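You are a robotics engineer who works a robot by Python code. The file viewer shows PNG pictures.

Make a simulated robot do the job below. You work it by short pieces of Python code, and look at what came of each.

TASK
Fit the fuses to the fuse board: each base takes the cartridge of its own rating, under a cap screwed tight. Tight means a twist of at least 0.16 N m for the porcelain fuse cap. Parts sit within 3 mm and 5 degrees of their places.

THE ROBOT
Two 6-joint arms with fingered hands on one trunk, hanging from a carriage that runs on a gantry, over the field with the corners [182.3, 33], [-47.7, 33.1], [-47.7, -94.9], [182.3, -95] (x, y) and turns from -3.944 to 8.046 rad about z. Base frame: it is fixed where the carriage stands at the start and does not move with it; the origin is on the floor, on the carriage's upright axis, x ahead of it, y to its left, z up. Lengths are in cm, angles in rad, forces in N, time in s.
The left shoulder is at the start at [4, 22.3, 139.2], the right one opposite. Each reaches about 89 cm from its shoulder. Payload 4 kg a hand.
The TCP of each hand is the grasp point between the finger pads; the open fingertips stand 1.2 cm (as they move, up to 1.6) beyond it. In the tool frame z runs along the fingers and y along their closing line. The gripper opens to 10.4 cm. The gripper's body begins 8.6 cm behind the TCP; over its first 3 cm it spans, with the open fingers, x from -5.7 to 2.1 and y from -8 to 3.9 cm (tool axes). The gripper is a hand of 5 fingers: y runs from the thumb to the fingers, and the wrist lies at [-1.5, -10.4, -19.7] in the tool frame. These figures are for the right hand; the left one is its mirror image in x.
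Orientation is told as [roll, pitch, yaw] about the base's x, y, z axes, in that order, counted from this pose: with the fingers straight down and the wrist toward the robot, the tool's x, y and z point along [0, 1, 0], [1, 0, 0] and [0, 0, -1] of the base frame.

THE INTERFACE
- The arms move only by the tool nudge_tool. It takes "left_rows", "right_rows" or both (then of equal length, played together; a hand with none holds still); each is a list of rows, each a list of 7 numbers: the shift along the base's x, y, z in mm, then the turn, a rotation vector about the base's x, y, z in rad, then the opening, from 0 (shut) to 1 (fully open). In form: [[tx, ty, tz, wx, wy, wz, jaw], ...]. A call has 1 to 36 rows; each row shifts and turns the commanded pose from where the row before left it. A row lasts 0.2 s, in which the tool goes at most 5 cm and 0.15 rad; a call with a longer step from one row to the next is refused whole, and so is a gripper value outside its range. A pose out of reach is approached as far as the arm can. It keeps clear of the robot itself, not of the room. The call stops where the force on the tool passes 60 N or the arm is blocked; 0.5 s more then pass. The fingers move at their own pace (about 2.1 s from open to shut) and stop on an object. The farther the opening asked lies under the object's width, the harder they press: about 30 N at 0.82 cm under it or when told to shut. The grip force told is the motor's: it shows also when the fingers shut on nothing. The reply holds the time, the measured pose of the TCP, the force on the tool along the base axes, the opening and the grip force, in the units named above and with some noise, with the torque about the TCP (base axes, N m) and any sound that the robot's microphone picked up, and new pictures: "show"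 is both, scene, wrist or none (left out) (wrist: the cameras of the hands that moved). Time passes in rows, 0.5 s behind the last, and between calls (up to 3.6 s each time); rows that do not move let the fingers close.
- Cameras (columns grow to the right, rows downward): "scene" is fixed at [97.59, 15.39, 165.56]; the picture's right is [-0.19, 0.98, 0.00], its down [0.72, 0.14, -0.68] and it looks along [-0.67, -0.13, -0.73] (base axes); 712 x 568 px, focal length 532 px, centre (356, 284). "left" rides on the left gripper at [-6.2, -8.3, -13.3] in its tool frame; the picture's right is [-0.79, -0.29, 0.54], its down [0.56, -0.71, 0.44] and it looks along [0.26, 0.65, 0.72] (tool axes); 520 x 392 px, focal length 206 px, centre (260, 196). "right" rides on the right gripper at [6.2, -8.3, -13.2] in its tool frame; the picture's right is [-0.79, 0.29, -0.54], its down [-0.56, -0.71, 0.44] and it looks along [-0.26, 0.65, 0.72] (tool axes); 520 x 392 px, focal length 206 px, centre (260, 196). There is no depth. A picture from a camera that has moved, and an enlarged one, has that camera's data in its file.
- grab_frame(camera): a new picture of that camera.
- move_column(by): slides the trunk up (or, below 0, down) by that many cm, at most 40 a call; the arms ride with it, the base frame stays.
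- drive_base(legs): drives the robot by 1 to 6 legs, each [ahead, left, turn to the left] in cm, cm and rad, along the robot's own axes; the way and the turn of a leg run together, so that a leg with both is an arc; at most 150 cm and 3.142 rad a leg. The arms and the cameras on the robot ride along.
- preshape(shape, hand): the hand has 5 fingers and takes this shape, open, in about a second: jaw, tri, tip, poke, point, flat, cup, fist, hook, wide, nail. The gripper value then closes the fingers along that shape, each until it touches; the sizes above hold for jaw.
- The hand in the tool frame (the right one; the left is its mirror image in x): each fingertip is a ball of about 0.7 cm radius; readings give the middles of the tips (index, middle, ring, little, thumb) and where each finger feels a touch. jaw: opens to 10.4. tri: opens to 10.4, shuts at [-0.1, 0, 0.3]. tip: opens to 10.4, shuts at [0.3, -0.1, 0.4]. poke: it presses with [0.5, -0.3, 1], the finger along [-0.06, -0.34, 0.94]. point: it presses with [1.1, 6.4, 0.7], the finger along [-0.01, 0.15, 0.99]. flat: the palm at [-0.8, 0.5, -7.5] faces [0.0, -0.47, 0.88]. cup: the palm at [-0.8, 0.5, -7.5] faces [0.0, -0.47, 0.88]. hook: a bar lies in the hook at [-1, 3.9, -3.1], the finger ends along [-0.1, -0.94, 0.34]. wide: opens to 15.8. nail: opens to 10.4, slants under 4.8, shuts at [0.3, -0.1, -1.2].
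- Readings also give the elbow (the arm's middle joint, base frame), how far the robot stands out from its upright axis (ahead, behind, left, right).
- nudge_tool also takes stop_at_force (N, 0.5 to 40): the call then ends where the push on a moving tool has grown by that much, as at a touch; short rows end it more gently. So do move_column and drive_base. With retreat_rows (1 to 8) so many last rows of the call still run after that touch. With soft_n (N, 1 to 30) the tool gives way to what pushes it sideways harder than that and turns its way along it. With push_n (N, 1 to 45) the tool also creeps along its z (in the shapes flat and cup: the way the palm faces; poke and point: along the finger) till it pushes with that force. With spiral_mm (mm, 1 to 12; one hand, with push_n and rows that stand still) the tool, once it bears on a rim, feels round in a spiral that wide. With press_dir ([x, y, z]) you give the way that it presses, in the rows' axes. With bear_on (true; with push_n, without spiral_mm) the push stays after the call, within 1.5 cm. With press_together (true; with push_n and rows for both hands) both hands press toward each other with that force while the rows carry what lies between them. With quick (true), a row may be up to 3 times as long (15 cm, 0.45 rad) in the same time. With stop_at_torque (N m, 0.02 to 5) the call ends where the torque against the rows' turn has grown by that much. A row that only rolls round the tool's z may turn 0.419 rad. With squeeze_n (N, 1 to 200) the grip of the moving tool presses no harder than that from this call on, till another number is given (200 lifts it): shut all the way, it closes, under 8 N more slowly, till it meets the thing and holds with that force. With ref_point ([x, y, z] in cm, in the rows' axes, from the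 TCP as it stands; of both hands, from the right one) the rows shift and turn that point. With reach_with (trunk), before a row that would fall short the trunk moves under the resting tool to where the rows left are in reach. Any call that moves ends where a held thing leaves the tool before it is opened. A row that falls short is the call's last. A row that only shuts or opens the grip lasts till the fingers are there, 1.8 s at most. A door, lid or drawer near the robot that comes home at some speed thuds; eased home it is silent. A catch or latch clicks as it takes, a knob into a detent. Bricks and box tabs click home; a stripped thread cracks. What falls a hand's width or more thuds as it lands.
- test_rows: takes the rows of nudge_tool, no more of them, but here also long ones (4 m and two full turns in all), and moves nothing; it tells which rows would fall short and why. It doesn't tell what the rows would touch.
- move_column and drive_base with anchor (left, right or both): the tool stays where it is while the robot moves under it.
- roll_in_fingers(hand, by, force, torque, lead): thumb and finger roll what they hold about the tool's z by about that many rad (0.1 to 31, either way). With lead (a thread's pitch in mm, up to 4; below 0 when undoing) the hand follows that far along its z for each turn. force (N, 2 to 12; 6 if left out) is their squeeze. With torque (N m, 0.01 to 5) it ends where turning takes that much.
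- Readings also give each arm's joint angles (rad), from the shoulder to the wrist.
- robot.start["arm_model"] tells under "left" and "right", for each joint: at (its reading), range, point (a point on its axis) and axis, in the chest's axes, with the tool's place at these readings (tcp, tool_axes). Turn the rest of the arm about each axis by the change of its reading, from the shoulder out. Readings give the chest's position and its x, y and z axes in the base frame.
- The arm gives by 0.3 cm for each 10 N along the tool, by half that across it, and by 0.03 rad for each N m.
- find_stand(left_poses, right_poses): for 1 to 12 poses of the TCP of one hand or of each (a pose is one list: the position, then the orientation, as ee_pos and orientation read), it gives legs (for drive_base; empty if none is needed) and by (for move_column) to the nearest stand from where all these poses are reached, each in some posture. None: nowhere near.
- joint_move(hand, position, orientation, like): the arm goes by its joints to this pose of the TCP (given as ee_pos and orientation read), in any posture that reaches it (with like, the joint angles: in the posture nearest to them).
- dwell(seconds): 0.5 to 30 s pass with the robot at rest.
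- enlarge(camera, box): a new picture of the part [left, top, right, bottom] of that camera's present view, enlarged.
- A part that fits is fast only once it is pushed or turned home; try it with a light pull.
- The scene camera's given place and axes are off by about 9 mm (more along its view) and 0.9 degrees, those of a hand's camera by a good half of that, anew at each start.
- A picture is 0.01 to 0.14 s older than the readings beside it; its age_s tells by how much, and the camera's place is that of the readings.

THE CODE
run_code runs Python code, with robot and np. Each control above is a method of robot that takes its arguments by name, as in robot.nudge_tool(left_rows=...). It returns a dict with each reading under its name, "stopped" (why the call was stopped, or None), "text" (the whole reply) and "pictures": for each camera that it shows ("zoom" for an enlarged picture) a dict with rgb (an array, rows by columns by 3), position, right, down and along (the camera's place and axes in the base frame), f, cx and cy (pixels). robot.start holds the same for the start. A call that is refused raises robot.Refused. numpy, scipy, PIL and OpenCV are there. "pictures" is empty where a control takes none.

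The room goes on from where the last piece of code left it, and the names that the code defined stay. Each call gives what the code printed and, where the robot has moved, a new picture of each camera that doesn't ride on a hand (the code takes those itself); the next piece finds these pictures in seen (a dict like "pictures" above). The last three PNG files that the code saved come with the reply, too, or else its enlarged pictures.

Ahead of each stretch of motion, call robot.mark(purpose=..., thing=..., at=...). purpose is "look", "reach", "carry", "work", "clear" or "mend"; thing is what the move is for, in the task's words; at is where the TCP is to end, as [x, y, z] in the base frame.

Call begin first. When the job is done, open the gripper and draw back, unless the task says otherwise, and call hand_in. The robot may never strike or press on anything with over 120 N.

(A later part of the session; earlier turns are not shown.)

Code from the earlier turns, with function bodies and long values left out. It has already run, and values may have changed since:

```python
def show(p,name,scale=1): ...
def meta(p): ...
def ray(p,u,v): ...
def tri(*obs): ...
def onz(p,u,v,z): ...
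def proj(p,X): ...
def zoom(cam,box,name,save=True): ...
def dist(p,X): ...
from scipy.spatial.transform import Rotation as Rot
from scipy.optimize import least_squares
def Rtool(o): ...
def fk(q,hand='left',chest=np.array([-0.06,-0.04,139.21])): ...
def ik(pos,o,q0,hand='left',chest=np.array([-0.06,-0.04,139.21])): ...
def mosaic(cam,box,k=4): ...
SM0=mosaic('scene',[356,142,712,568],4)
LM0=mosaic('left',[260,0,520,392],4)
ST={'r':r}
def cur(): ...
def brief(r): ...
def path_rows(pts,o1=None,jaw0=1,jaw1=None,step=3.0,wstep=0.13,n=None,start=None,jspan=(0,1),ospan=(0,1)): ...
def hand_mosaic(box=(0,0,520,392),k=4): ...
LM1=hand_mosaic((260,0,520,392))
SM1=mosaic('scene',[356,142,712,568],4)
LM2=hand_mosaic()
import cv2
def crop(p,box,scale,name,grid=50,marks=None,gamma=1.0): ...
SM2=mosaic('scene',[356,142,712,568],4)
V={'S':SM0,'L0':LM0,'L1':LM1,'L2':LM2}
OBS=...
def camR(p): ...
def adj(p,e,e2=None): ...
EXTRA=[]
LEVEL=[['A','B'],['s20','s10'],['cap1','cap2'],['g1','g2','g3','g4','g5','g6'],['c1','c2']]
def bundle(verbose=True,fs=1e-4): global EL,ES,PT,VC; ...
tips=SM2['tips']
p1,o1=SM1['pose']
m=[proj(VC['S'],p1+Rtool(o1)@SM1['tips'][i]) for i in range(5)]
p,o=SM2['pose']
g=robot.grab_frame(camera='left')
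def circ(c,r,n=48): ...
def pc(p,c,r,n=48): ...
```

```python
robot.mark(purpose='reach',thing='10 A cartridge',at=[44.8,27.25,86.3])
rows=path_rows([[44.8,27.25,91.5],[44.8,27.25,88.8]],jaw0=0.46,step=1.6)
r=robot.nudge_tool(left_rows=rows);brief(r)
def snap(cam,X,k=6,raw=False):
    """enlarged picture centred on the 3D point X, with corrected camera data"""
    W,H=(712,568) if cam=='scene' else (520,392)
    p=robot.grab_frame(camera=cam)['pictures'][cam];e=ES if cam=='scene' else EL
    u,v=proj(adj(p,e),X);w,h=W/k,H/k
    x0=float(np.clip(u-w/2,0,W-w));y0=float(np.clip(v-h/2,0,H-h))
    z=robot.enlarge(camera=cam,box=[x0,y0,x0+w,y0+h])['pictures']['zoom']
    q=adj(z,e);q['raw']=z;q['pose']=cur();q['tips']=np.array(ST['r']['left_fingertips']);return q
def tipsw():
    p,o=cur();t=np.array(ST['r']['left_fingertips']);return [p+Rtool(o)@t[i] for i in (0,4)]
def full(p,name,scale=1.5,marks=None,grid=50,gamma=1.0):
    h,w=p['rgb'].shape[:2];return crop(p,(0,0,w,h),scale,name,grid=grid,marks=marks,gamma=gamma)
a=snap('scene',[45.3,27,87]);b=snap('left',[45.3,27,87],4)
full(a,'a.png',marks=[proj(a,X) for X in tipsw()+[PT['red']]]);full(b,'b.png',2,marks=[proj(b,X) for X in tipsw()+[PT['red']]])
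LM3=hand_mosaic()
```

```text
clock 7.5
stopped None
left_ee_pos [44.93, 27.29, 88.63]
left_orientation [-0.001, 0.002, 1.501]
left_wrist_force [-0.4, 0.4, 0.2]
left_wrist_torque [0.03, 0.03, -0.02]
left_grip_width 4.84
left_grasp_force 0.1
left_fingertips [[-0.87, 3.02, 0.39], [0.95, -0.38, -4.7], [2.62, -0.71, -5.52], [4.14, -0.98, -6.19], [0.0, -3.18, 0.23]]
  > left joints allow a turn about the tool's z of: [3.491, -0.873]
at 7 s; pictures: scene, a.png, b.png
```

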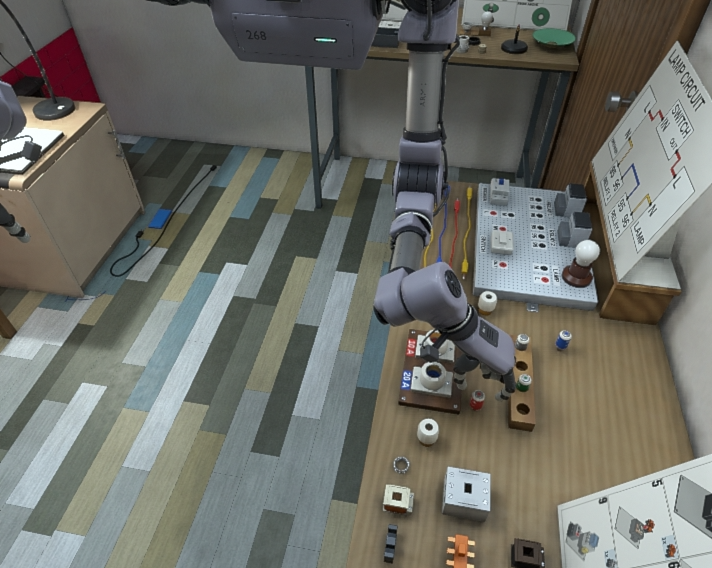

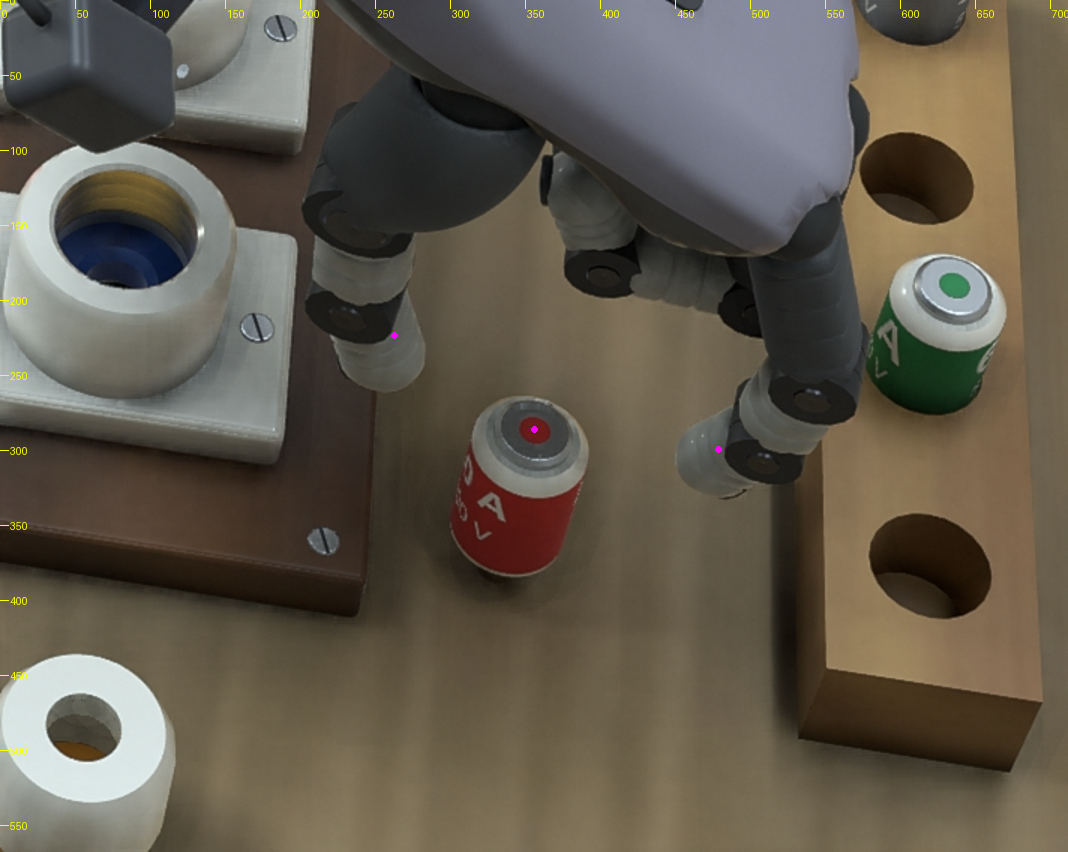

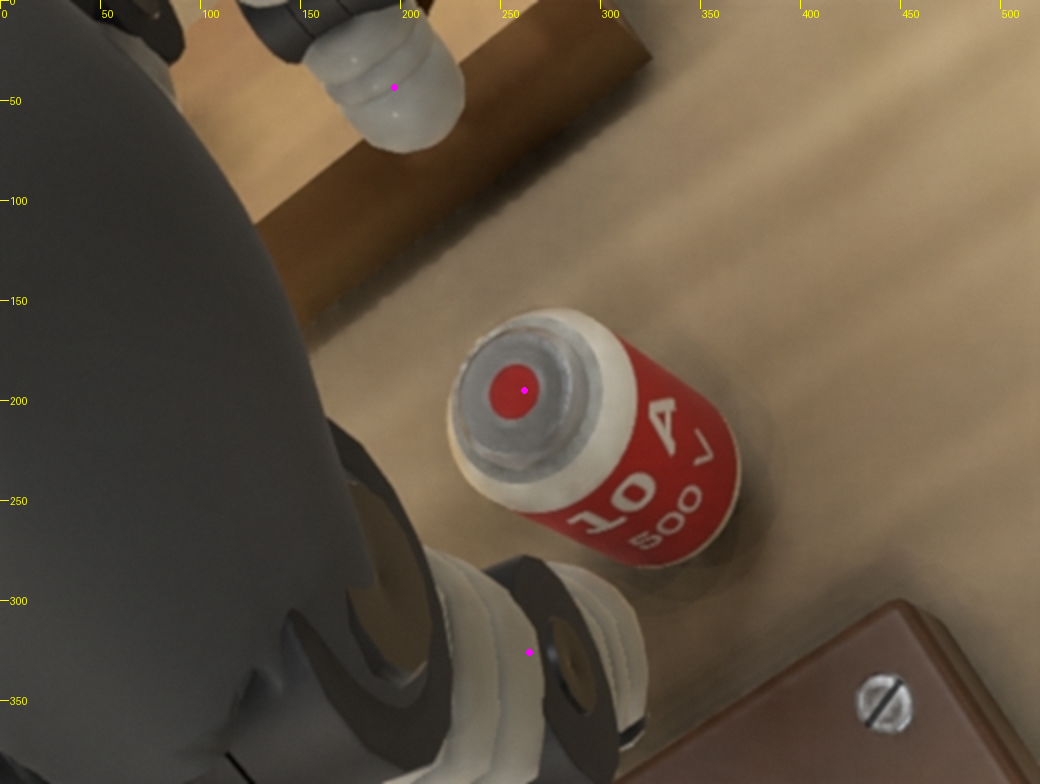

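```python
def refine(view,name,guess,srcview,half=14,search=14):
    """match a small patch, warped through the level plane of the point, from srcview into view"""
    X=PT[name];C=VC[srcview];
    g=np.arange(-half,half+1)*0.035
    G=np.array([[X+[a,b,0] for a in g] for b in g]).reshape(-1,3)
    def samp(p,off):
        q=G-p['position'];z=q@p['along'];u=p['cx']+p['f']*(q@p['right'])/z+off[0]-.5;v=p['cy']+p['f']*(q@p['down'])/z+off[1]-.5
        return cv2.remap(p['rgb'].astype(np.float32),u.reshape(len(g),-1).astype(np.float32),v.reshape(len(g),-1).astype(np.float32),cv2.INTER_LINEAR)
    T0=samp(C,np.array(OBS[srcview][name])-proj(C,X));T0=T0-T0.mean((0,1));T0/=np.linalg.norm(T0)
    def sc(off):
        A=samp(view,off);A=A-A.mean((0,1));return float((A*T0).sum()/(np.linalg.norm(A)+1e-9))
    best=max(((sc((i,j)),i,j) for i in range(-search,search+1,2) for j in range(-search,search+1,2)))
    best=max(((sc((best[1]+i,best[2]+j)),best[1]+i,best[2]+j) for i in np.arange(-2,2.1,.5) for j in np.arange(-2,2.1,.5)))
    return proj(view,X)+best[1:],best[0],best[1:]
def addview(key,M,src=('L2','L1','S'),thr=0.85,skip=()):
    c=adj(M,EL);o={};h,w=M['rgb'].shape[:2]
    for n in PT:
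        if n in skip: continue
        uv=proj(c,PT[n])
        if (PT[n]-c['position'])@c['along']<3 or not(40<uv[0]<w-40 and 40<uv[1]<h-40): continue
        s=[k for k in src if n in OBS[k]][0]
        q,score,off=refine(c,n,uv,s,half=22 if n.startswith(('cap','rack','b1','b2')) else 14)
        print(n,np.round(q,1),round(score,2),off)
        if score>thr: o[n]=tuple(q)
    V[key]=M;OBS[key]=o
addview('L3',LM3)
bundle()
p,o=cur();a2=adj(a['raw'],ES);b2=adj(b['raw'],EL)
for n,u,v in [('index',(478,303),(202,46)),('thumb',(255,233),(286,320)),('red',(356.5,286),(257,195.5))]:
    X,e=tri((a2,*u),(b2,*v));print(n,X,e,Rtool(o).T@(X-p))
```

```text
A [1311.8 1113.4] 0.9 (np.float64(-6.0), np.float64(-1.5))
B [ 796.7 1442.7] 0.97 (np.float64(-3.5), np.float64(-2.5))
OUT [ 314.2 1440.9] 0.98 (np.float64(-0.5), np.float64(-1.5))
cap1 [1850.5 1128.4] 0.99 (np.float64(-13.5), np.float64(-2.0))
cap2 [ 462.4 1398.9] 0.99 (np.float64(-1.5), np.float64(-1.5))
g4 [1736.2  441. ] 0.95 (np.float64(-9.0), np.float64(2.0))
g5 [1824.1  375.8] 0.95 (np.float64(-9.5), np.float64(2.5))
g6 [1915.8  307. ] 0.98 (np.float64(-10.5), np.float64(3.0))
rack [1041.3  750.4] 0.61 (np.float64(-16.0), np.float64(-10.0))
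red [1125.9  957.2] 0.75 (np.float64(-5.5), np.float64(0.0))
rivet [ 549.7 1156.3] 0.59 (np.float64(-4.0), np.float64(16.0))
s10 [ 893.6 1463.7] 0.96 (np.float64(-4.5), np.float64(-3.0))
s20 [1175.2 1291.8] 0.97 (np.float64(-6.5), np.float64(-2.0))
sign [1411.   345.3] 0.98 (np.float64(-3.5), np.float64(1.5))
cost 30.05055424643909 89
ES [ 0.13 -0.05 -1.08  1.44  0.3   0.73 -0.  ] EL [-0.48  0.59  0.39  0.47 -0.67  0.7  -0.  ] sdEL [0.19 0.16 0.26 0.33 0.31 0.33 0.01]
[[-0.03  0.   -0.   -0.    0.07 -0.08]
 [ 0.03  0.   -0.01  0.03 -0.09  0.01]
 [-0.05  0.02  0.01  0.03  0.03  0.06]
 [ 0.04 -0.03  0.   -0.02 -0.02 -0.  ]]
A [46.24 23.53 83.44] [0.08 0.07 0.36] {'S': [0.3, -0.2], 'L2': [-0.1, 0.2], 'L1': [-0.1, -0.1], 'L3': [0.0, -0.0]}
B [30.86 23.48 83.44] [0.14 0.12 0.36] {'S': [0.2, -0.4], 'L2': [0.2, -0.1], 'L3': [0.1, 0.1]}
OUT [ 9.84 31.51 85.02] [0.27 0.21 0.38] {'S': [0.0, -0.2], 'L2': [0.4, 0.0], 'L3': [-0.2, -0.0]}
c1 [63.66 17.69 83.55] [0.07 0.07 0.36] {'S': [-0.1, 0.1], 'L1': [-0.2, 0.4], 'L0': [0.1, -0.3]}
c2 [65.46 17.69 83.55] [0.07 0.07 0.36] {'S': [-0.0, 0.0], 'L1': [0.2, 0.5], 'L0': [-0.2, -0.5]}
cap1 [52.79 19.12 86.34] [0.06 0.06 0.35] {'S': [0.2, 0.1], 'L2': [-0.5, 0.4], 'L1': [-0.1, -0.8], 'L3': [0.1, -0.1]}
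cap2 [21.29 28.42 86.33] [0.17 0.16 0.35] {'S': [-0.2, -0.1], 'L2': [0.0, 0.0], 'L3': [-0.1, -0.1]}
g1 [60.33 23.35 86.43] [0.05 0.06 0.35] {'S': [0.2, -0.2], 'L2': [0.1, -0.6], 'L1': [0.4, -0.2], 'L0': [0.4, 0.4]}
g2 [62.03 23.35 86.43] [0.06 0.06 0.35] {'S': [-0.2, 0.1], 'L2': [0.1, -0.5], 'L1': [0.0, 0.4], 'L0': [0.5, 0.1]}
g3 [63.74 23.36 86.44] [0.06 0.07 0.35] {'S': [-0.0, -0.1], 'L1': [-0.2, -0.3], 'L0': [0.1, 0.2]}
g4 [60.33 28.56 86.44] [0.06 0.06 0.35] {'S': [0.0, 0.2], 'L2': [-0.3, 0.3], 'L1': [0.0, -0.1], 'L0': [-0.3, -0.2], 'L3': [0.1, 0.1]}
g5 [62.02 28.56 86.44] [0.06 0.06 0.35] {'S': [0.1, 0.2], 'L2': [-0.1, 0.3], 'L1': [-0.1, -0.2], 'L0': [-0.0, 0.1], 'L3': [0.0, 0.0]}
g6 [63.73 28.56 86.44] [0.06 0.07 0.35] {'S': [0.3, 0.2], 'L2': [0.0, 0.1], 'L1': [0.2, 0.1], 'L0': [0.1, 0.5], 'L3': [0.2, -0.0]}
rack [45.41 34.9  84.72] [0.09 0.08 0.37] {'S': [-0.8, -0.6], 'L0': [-0.5, 0.1]}
red [45.3  27.01 87.  ] [0.07 0.08 0.35] {'S': [-0.2, -0.2], 'L2': [0.2, -0.0], 'L1': [-0.2, 0.2]}
rivet [18.96 38.04 82.66] [0.26 0.2  0.41] {'S': [0.1, 0.4], 'L2': [-0.3, 0.2]}
s10 [34.78 21.79 84.66] [0.16 0.11 0.37] {'S': [0.1, 0.3], 'L2': [-0.2, -0.1], 'L3': [0.1, 0.1]}
s20 [42.35 21.81 84.66] [0.11 0.09 0.37] {'S': [0.2, -0.4], 'L2': [-0.2, 0.2], 'L3': [0.3, -0.1]}
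sign [61.41 40.57 83.18] [0.09 0.09 0.36] {'S': [-0.3, 0.3], 'L2': [0.1, -0.2], 'L0': [0.1, 0.0], 'L3': [-0.4, -0.0]}
index [46.03 30.22 88.14] [0.04, 0.04] [-0.89  3.    0.49]
thumb [45.19 23.87 88.68] [0.02, 0.02] [-0.5  -3.39 -0.04]
red [45.25 27.03 86.96] [0.02, 0.02] [-0.34 -0.23  1.67]
at 7 s; pictures: none, as the robot has not moved
```

```python
def zon(p,uv,xy):
    o,d=ray(p,*uv);t=((np.array(xy)-o[:2])@d[:2])/(d[:2]@d[:2]);X=o+t*d;return X[2],np.linalg.norm(X[:2]-xy)
def fitcircle(views,pts,x0,fixz=None):
    def f(x):
        z=x[2] if fixz is None else fixz
        return np.concatenate([[np.linalg.norm(onz(v,*uv,z)[:2]-x[:2])-x[3] for uv in P] for v,P in zip(views,pts)]+[[1e-4*(x[2]-x0[2])]])
    s=least_squares(f,x0);return s.x,np.abs(s.fun).max()
f3=lambda P:[(1130+u/3,1280+v/3) for u,v in P]; f25=lambda P:[(200+u/2.5,730+v/2.5) for u,v in P]
x,e=fitcircle([VC['L2'],VC['S']],[f3([(350,114),(111,420),(728,620),(600,250),(150,230),(200,800)]),f25([(270,565),(161,470),(393,470),(280,374)])],[42.5,18.8,87.6,2]);print('outer',x,e)
x,e=fitcircle([VC['L2'],VC['S']],[f3([(365,225),(211,440),(470,765),(626,560),(540,325),(300,682)]),f25([(275,537),(199,468),(357,474),(280,404)])],[42.5,18.8,87.6,1.3]);print('inner',x,e)
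B20=x[:3].copy()
print('brass',zon(VC['L2'],f3([(527,437)])[0],B20[:2]),'hole top',zon(VC['L2'],f3([(508,445)])[0],B20[:2]))
x,e=fitcircle([VC['S']],[f25([(308,199),(235,133),(387,139),(312,78)])],[35,18.8,87.6,1.3],fixz=B20[2]);print('b10 inner',x,e)
B10=np.r_[x[:2],B20[2]]
print('screw mid',(onz(VC['S'],258,811.5,84.66)+PT['s10'])/2,(onz(VC['S'],241,942.5,84.66)+PT['s20'])/2)
R=PT['red']
ms=[pc(b2,[45.25,27.03,z],rr) for z,rr in [(86.96,.7),(86.25,1.1),(83.4,1.1),(82,.4)]]
full(b2,'a.png',2,marks=ms)
c=VC['L3'];crop(c,(1000,1250,1500,1568),2,'b.png',marks=[pc(c,B20,1.33),pc(c,[*B20[:2],84.2],.6)])
c=VC['S'];crop(c,(220,730,420,1000),4,'c.png',marks=[pc(c,B20,1.33),pc(c,B10,1.33),pc(c,[*B20[:2],85.9],1.33),pc(c,[*B20[:2],85.0],.65)])
```

```text
outer [42.14 18.88 87.12  2.13] 0.18238016180751826
inner [42.35 18.91 87.32  1.4 ] 0.027459939035258563
brass (np.float64(84.80643419579033), np.float64(0.002868711385996001)) hole top (np.float64(85.243094832556), np.float64(0.006884751065967215))
b10 inner [34.77 18.89 87.6   1.43] 0.012586980031312534
screw mid [34.8  18.89 84.66] [42.37 18.91 84.66]
at 7 s; pictures: a.png, b.png, c.png
```

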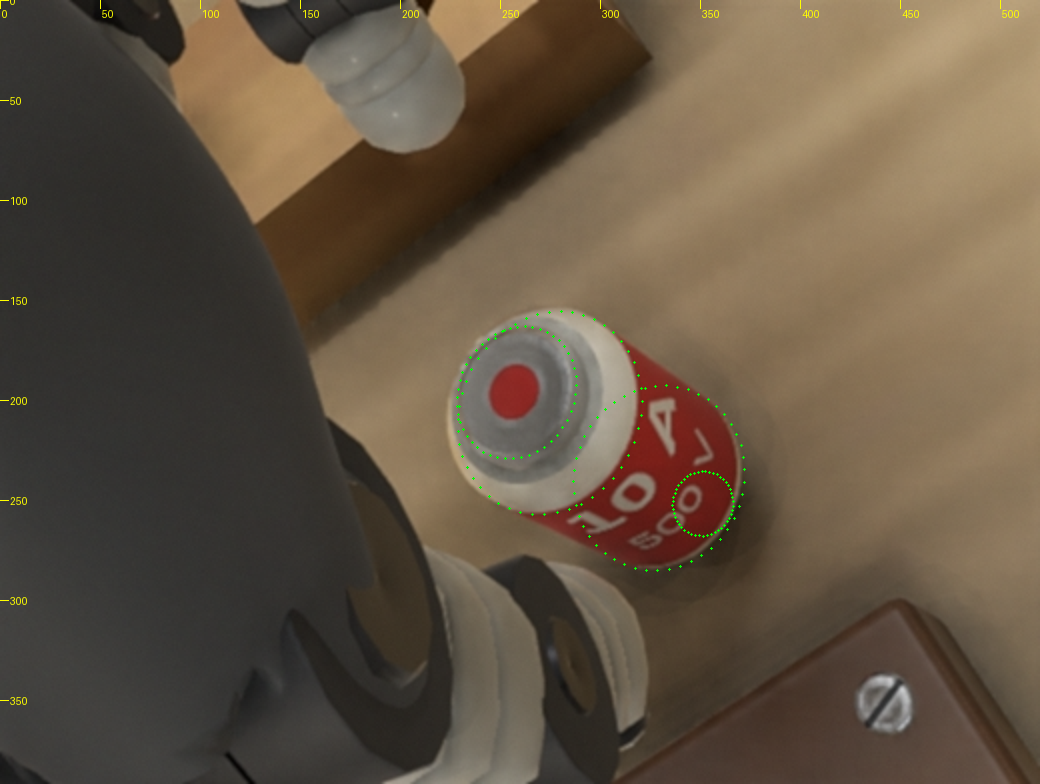

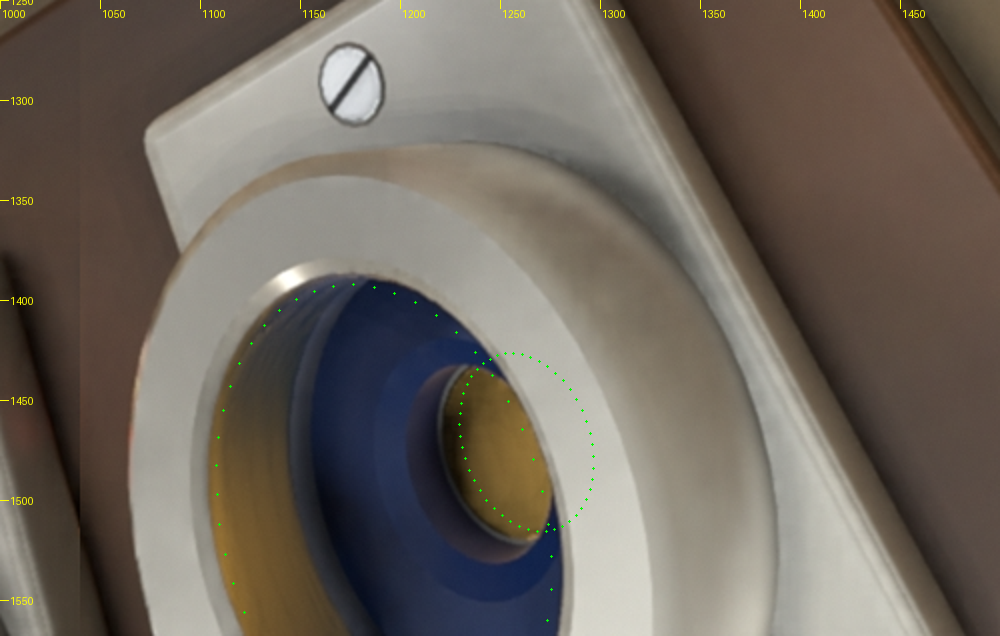

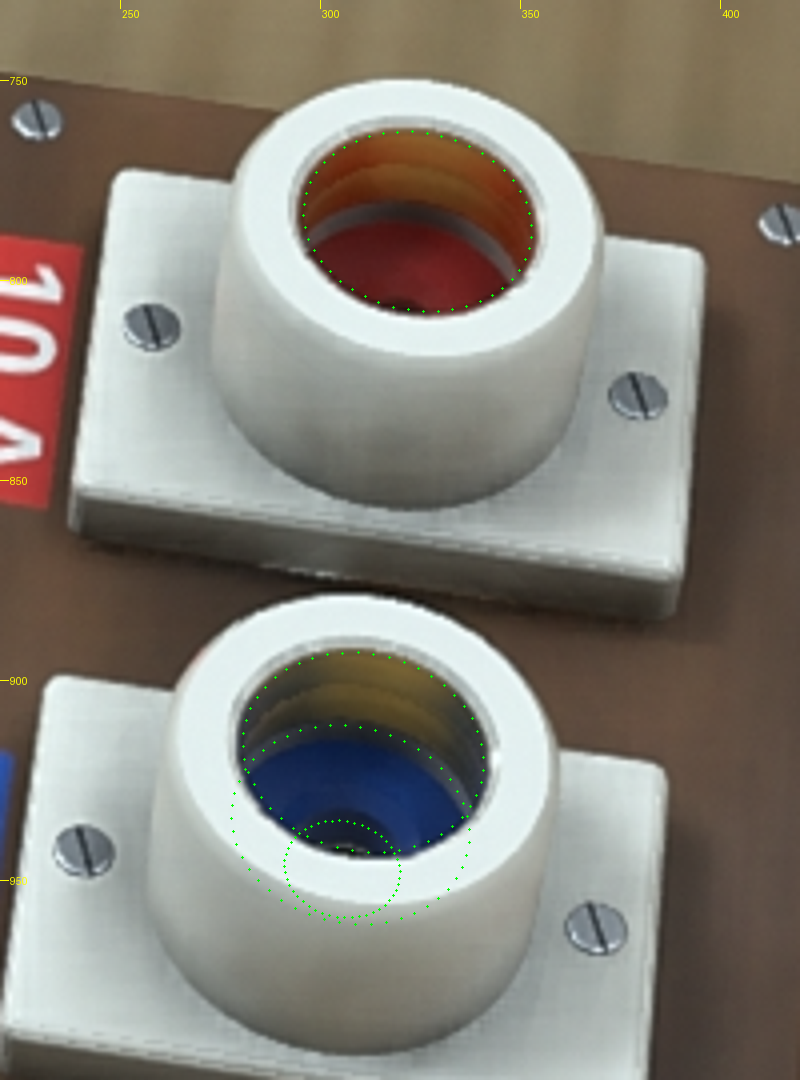

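```python
B20=np.array([42.36,18.91,87.45]);B10=np.array([34.79,18.89,87.45])
p,o=cur()
rows=path_rows([p+[-0.11,-0.08,-2.42]],jaw0=0.46,jaw1=0.36,n=4)
r=robot.nudge_tool(left_rows=rows);brief(r)
a=snap('scene',[45.3,27,86.5]);b=snap('left',[45.3,27,86.5],4)
full(a,'a.png',marks=[proj(a,X) for X in tipsw()+[PT['red']]]);full(b,'b.png',2,marks=[proj(b,X) for X in tipsw()+[PT['red']]])
p,o=cur();print(Rtool(o).T@(np.array([45.27,27.02,87])-p))
```

```text
clock 8.6
stopped None
left_ee_pos [44.88, 27.09, 86.31]
left_orientation [-0.001, 0.002, 1.503]
left_wrist_force [-0.4, -0.9, -0.3]
left_wrist_torque [-0.02, 0.0, 0.01]
left_grip_width 3.34
left_grasp_force 0.1
left_fingertips [[-0.8, 2.54, 0.41], [0.95, -0.38, -4.7], [2.6, -0.66, -5.59], [4.14, -0.98, -6.19], [0.04, -2.62, 0.35]]
  > left joints allow a turn about the tool's z of: [3.84, -1.222]
[-0.39 -0.04 -0.69]
at 9 s; pictures: scene, a.png, b.png
```

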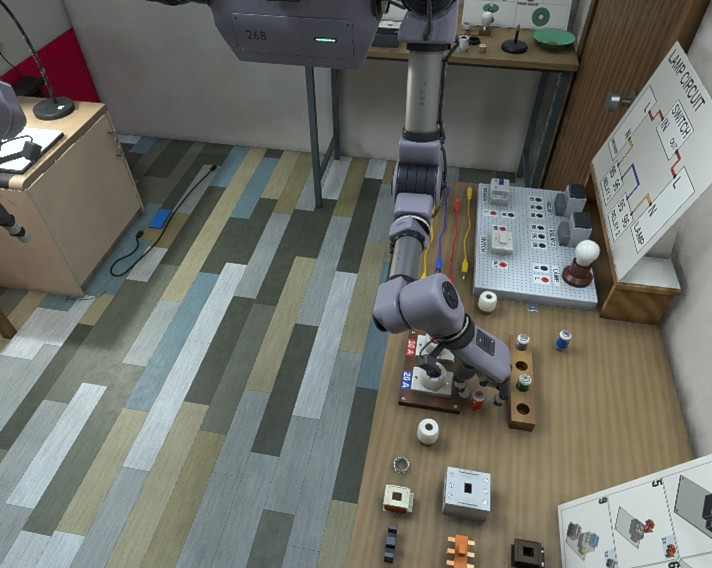

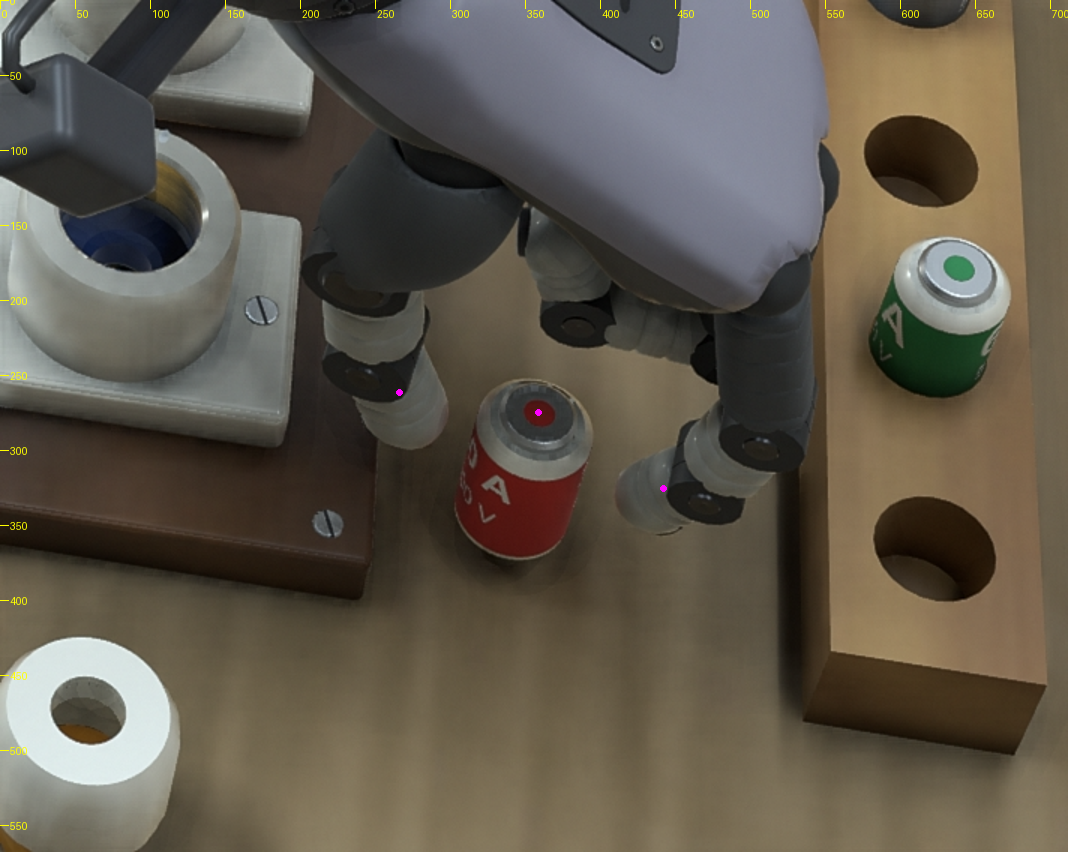

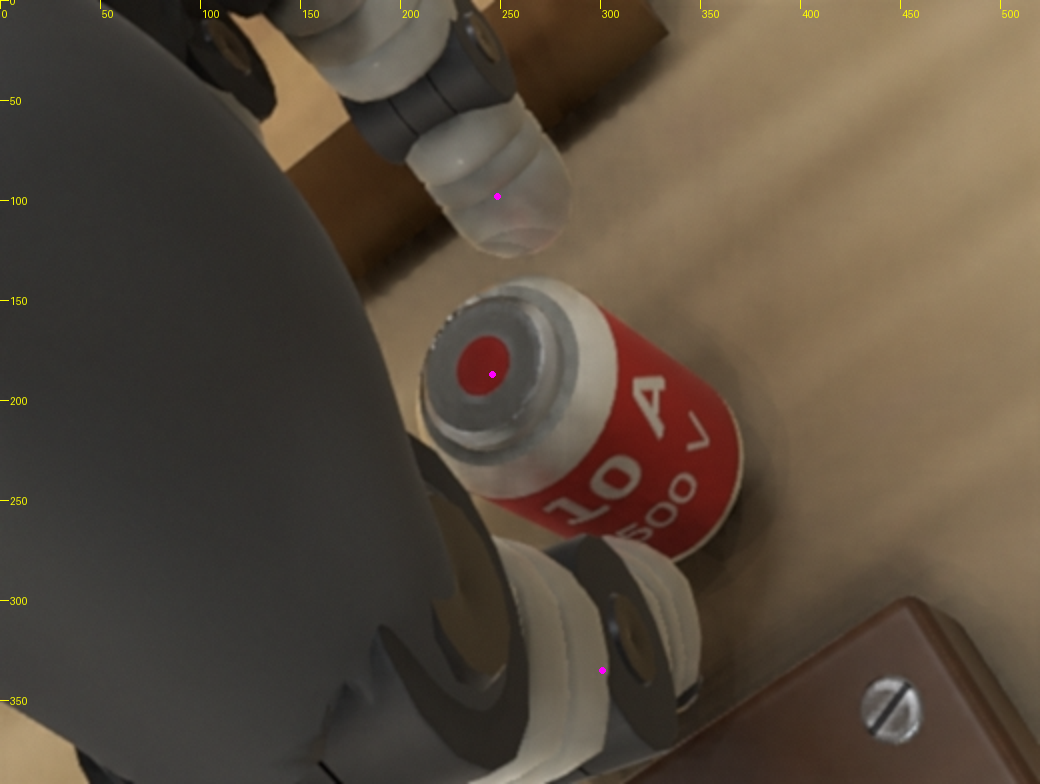

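```python
r=robot.nudge_tool(left_rows=[[0,0,0,0,0,0,0.0],[0,0,0,0,0,0,0.0]],squeeze_n=7);brief(r)
a=snap('scene',[45.3,27,86.5]);b=snap('left',[45.3,27,86.5],4)
full(a,'a.png',marks=[proj(a,X) for X in tipsw()+[PT['red']]]);full(b,'b.png',2,marks=[proj(b,X) for X in tipsw()+[PT['red']]])
```

```text
clock 10.3
stopped None
left_ee_pos [44.88, 27.08, 86.32]
left_orientation [-0.001, 0.002, 1.501]
left_wrist_force [0.7, 0.2, -0.3]
left_wrist_torque [-0.02, -0.04, 0.02]
left_grip_width 1.51
left_grasp_force 7.3
left_fingertips [[-0.67, 1.39, 0.39], [0.93, -0.37, -5.42], [2.64, -0.63, -6.2], [4.21, -0.97, -6.74], [0.12, -1.72, 0.29]]
  > left_mean force: [0.03, 0.02, 0.25]
  > left_touch: [[-0.45, 0.91, 0.4], -, -, -, [-0.07, -1.19, 0.27]]
  > left joints allow a turn about the tool's z of: [3.84, -1.222]
at 10 s; pictures: scene, a.png, b.png
```

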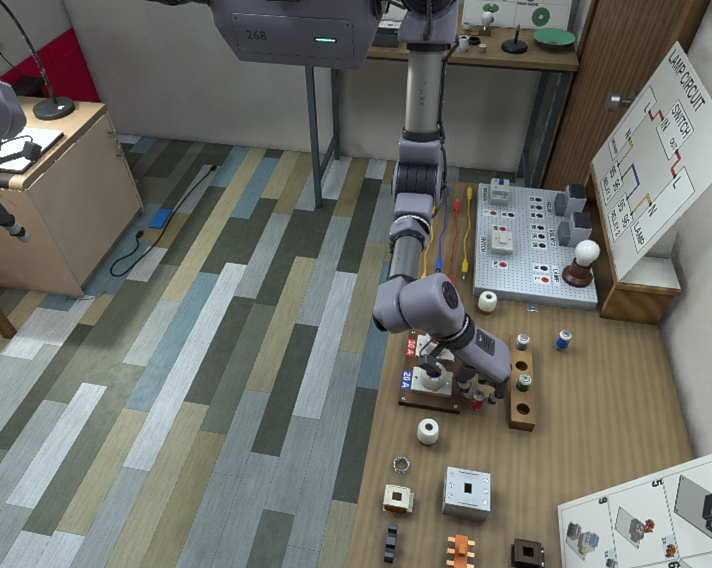

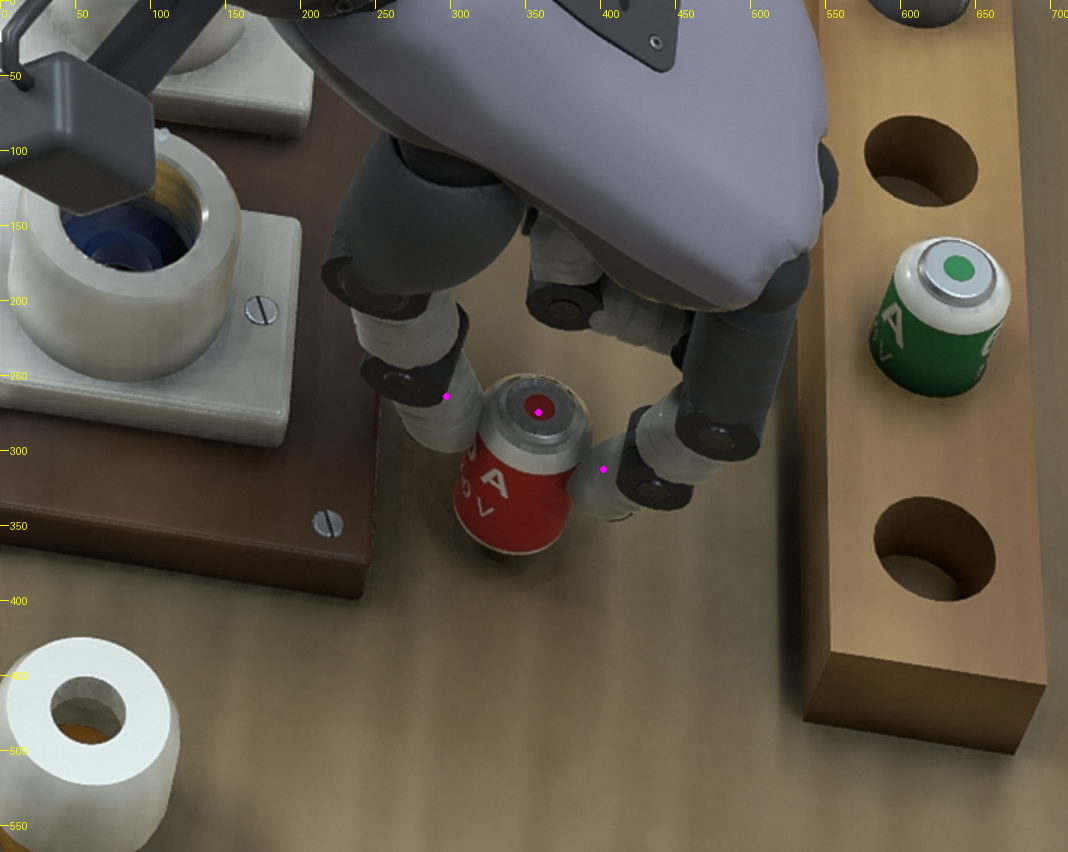

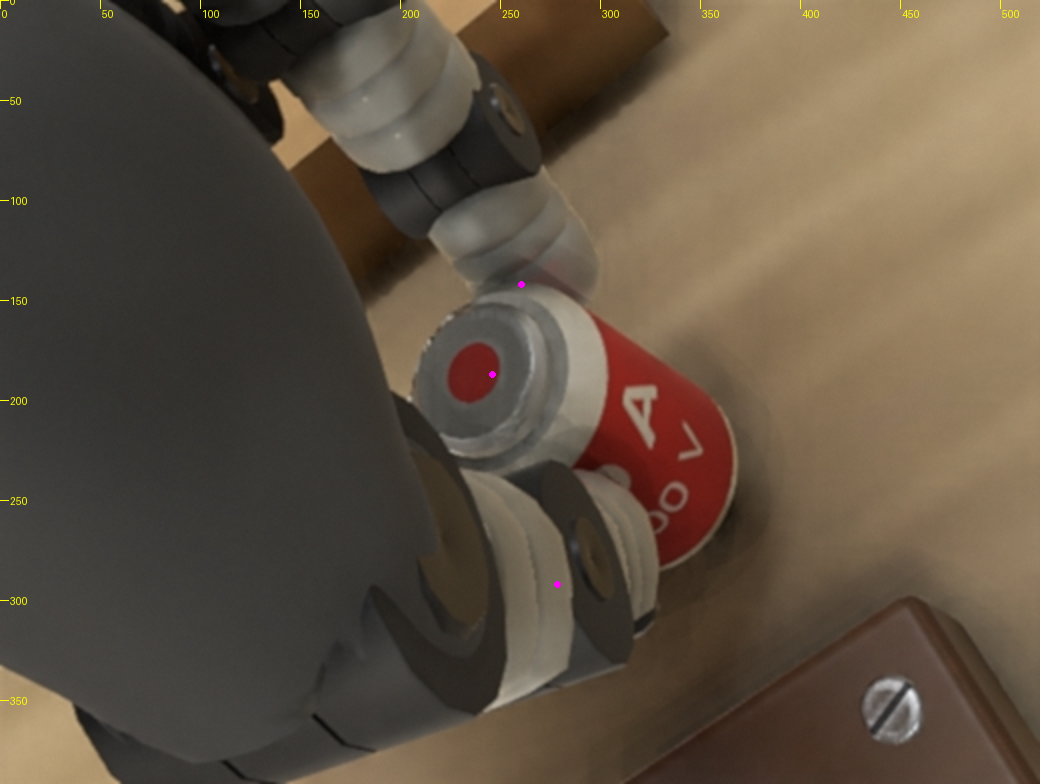

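```python
robot.mark(purpose='carry',thing='10 A cartridge',at=[34.54,19.05,89.0])
p,o=cur()
rows=path_rows([p+[0,0,6],p+[-1,-1,10],[35,19.5,97],[34.54,19.05,92.6]],jaw0=0,step=2.4)
print(len(rows),robot.test_rows(left_rows=rows)['text'])
r=robot.nudge_tool(left_rows=rows);brief(r)
a=snap('scene',B10+[0,0,2]);b=snap('left',B10+[0,0,2.5],3)
full(a,'a.png',marks=[pc(a,B10,1.4)]);full(b,'b.png',2,marks=[pc(b,B10,1.4)])
```

```text
11 left hand would fall short: row 9, 10, 11 (row 9: the arm would meet the robot's body; short by 0.9 cm and 0.0 rad; another posture of the arm reaches the last pose; with reach_with the robot looks for a place from which the rows are in reach)
left fingertips at the last pose, as now bent (base frame): [[35.3, 20.5, 92.2], [33.5, 18.9, 98.0], [31.8, 18.7, 98.8], [30.2, 18.5, 99.3], [34.3, 17.5, 92.3]]
clock 11.6
stopped stopped in row 4 (left hand): the held thing left the tool; the commanded pose is now the measured one
left_ee_pos [44.58, 27.09, 89.23]
left_orientation [-0.001, 0.002, 1.501]
left_wrist_force [-0.6, -0.1, -0.4]
left_wrist_torque [0.02, 0.01, 0.04]
left_grip_width 0.21
left_grasp_force 0.0
left_fingertips [[-0.56, 0.8, 0.42], [0.99, -0.34, -4.8], [2.61, -0.69, -5.59], [4.19, -1.01, -6.17], [0.04, -0.99, 0.32]]
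  > left joints allow a turn about the tool's z of: [3.491, -0.873]
  > stopped in row 4 (left hand): the held thing left the tool; the commanded pose is now the measured one
at 12 s; pictures: scene, a.png, b.png
```

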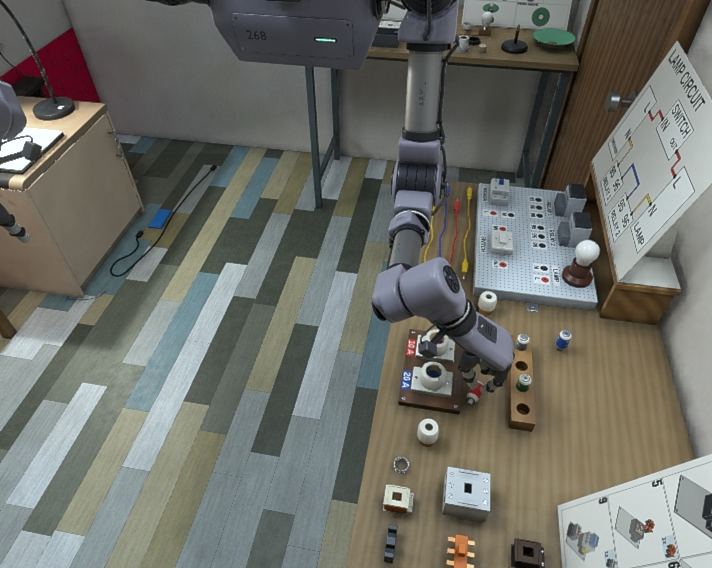

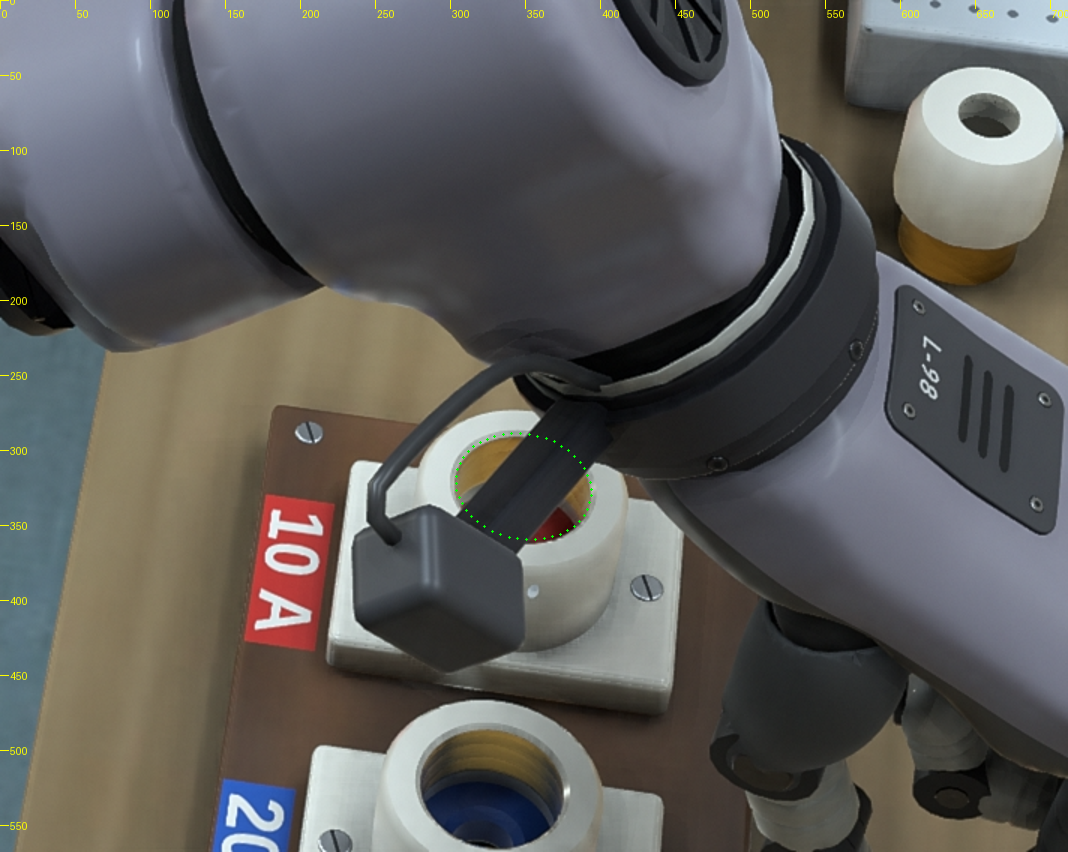

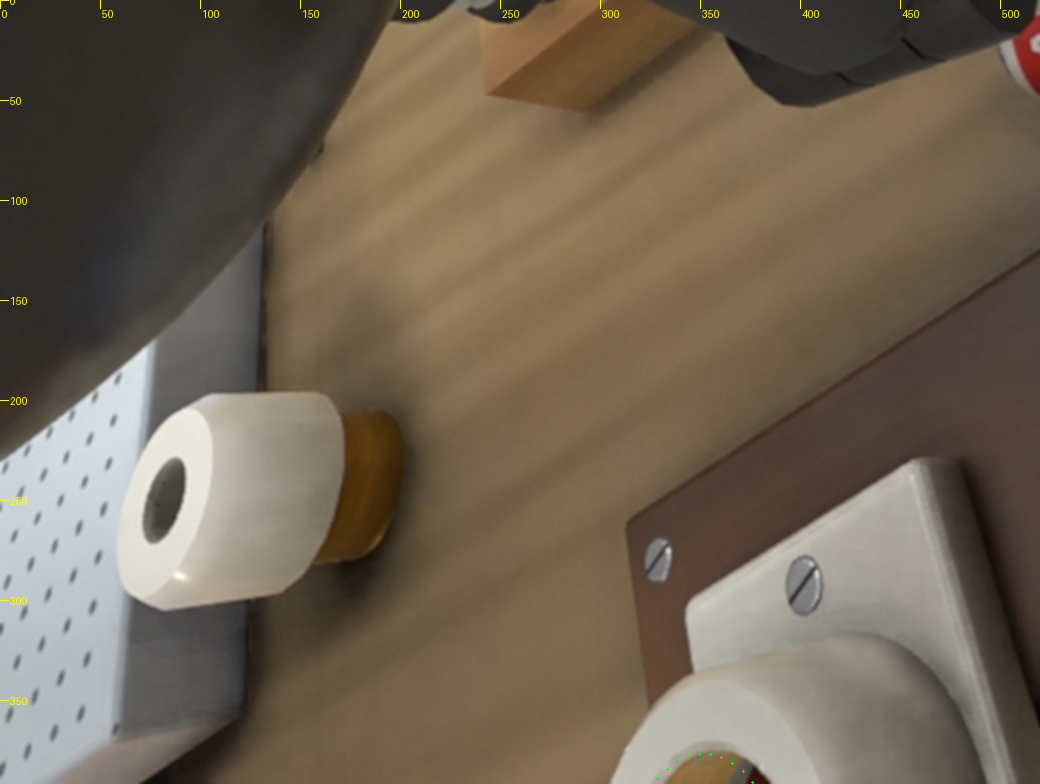

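```python
a=snap('scene',[45,27,86]);b=snap('left',[45,27,86],3)
full(a,'a.png');full(b,'b.png',2)
import time;time.sleep(1)
a_=snap('scene',[45,27,86]);full(a_,'c.png')
```

```text
at 12 s; pictures: a.png, b.png, c.png
```

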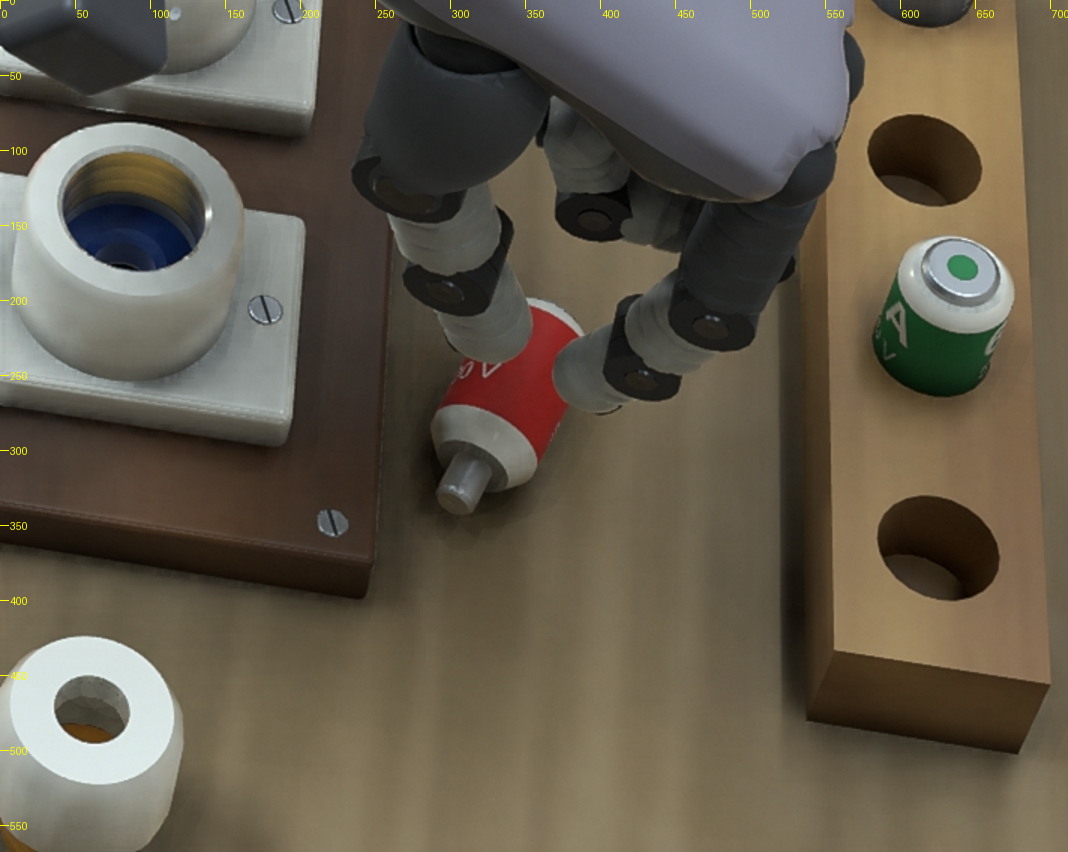

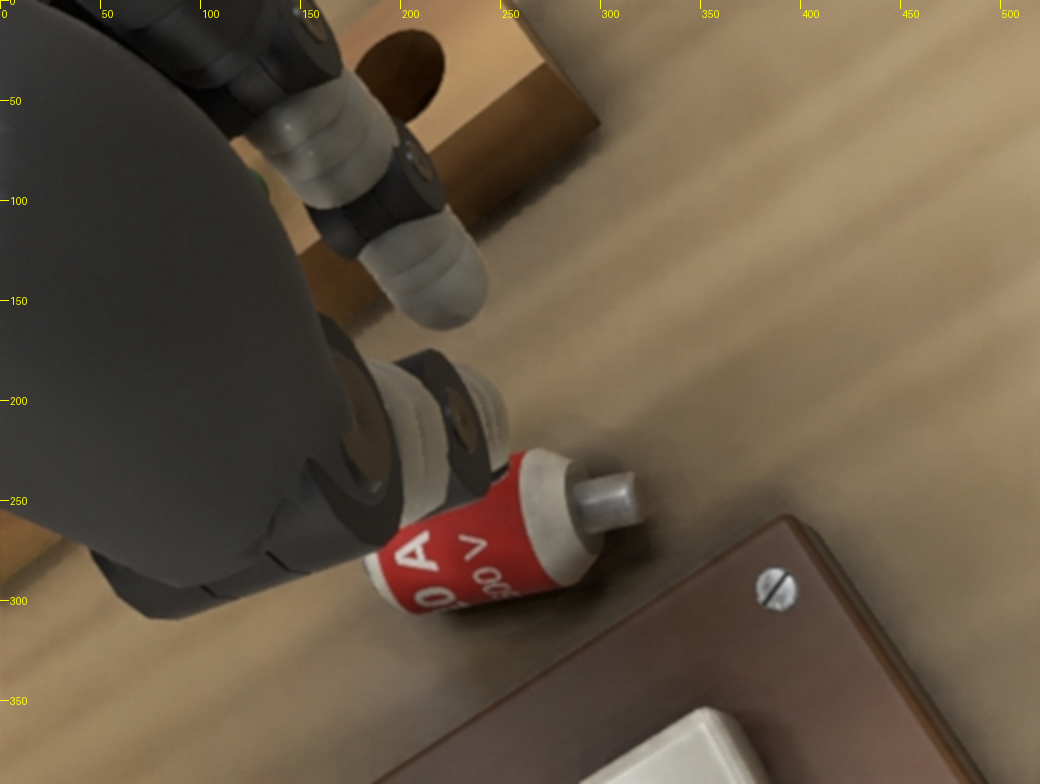

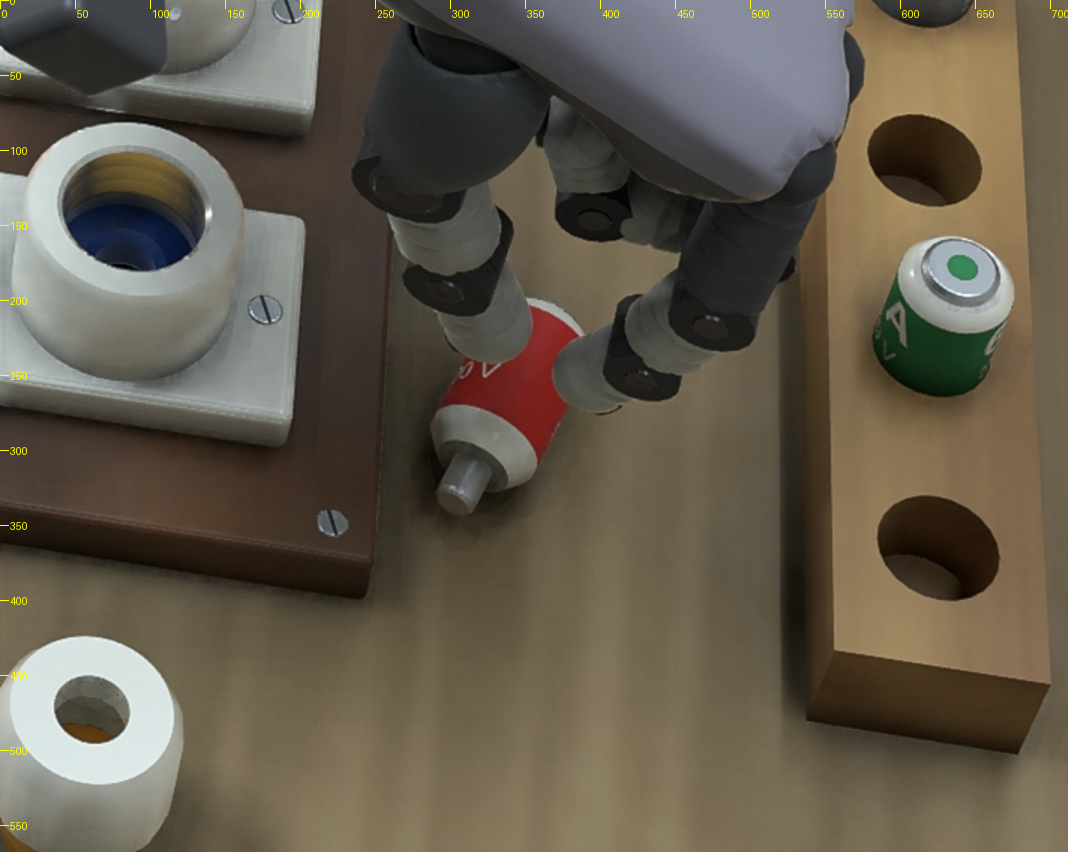

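```python
PROF=[(0,.68),(0.3,.75),(0.68,1.1),(3.5,1.1),(4.0,.62),(4.0,.4),(5.0,.4)]
def rings(p,top,ax,prof=PROF,n=36):
    ax=np.array(ax,float);ax/=np.linalg.norm(ax);e1=np.cross(ax,[.3,.2,.9] if abs(ax[2])<.8 else [1,0,0]);e1/=np.linalg.norm(e1);e2=np.cross(ax,e1)
    t=np.linspace(0,2*np.pi,n,endpoint=False)
    return [np.array([proj(p,np.array(top)+s*ax+r*(np.cos(x)*e1+np.sin(x)*e2)) for x in t]) for s,r in prof]
tipX,e=tri((a,303,331),(b,319,248.5));print('tip end',tipX,e)
def sil(p,uv,top,ax):
    o,d=ray(p,*uv);n=np.cross(d,ax);n/=np.linalg.norm(n);return abs((o-top)@n)
def f(x):
    ax=np.array([np.cos(x[2]),np.sin(x[2]),0]);tip=np.array([x[0],x[1],x[3]]);top=tip-5*ax
    r=list((proj(a,tip)-[303,331])/35)+list((proj(b,tip)-[319,248.5])/40)
    for p,uv in [(a,(294,270)),(a,(305,246)),(a,(361,302)),(a,(378,274)),(b,(215,307)),(b,(275,294)),(b,(258,226.5))]: r.append(sil(p,uv,top,ax)-1.1)
    return r
s=least_squares(f,[*tipX[:2],-.35,83.1]);print(s.x,s.fun)
AXR=np.array([np.cos(s.x[2]),np.sin(s.x[2]),0]);TOPR=np.array([s.x[0],s.x[1],s.x[3]])-5*AXR;print(TOPR,AXR)
full(a,'a.png',marks=rings(a,TOPR,AXR));full(b,'b.png',2,marks=rings(b,TOPR,AXR))
```

```text
tip end [45.09 25.87 83.18] [0.04, 0.04]
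[45.03 25.91 -0.36 83.06] [-0.01  0.04 -0.05  0.   -0.03  0.01 -0.02  0.04  0.03 -0.01 -0.  ]
[40.35 27.67 83.06] [ 0.94 -0.35  0.  ]
at 12 s; pictures: a.png, b.png
```

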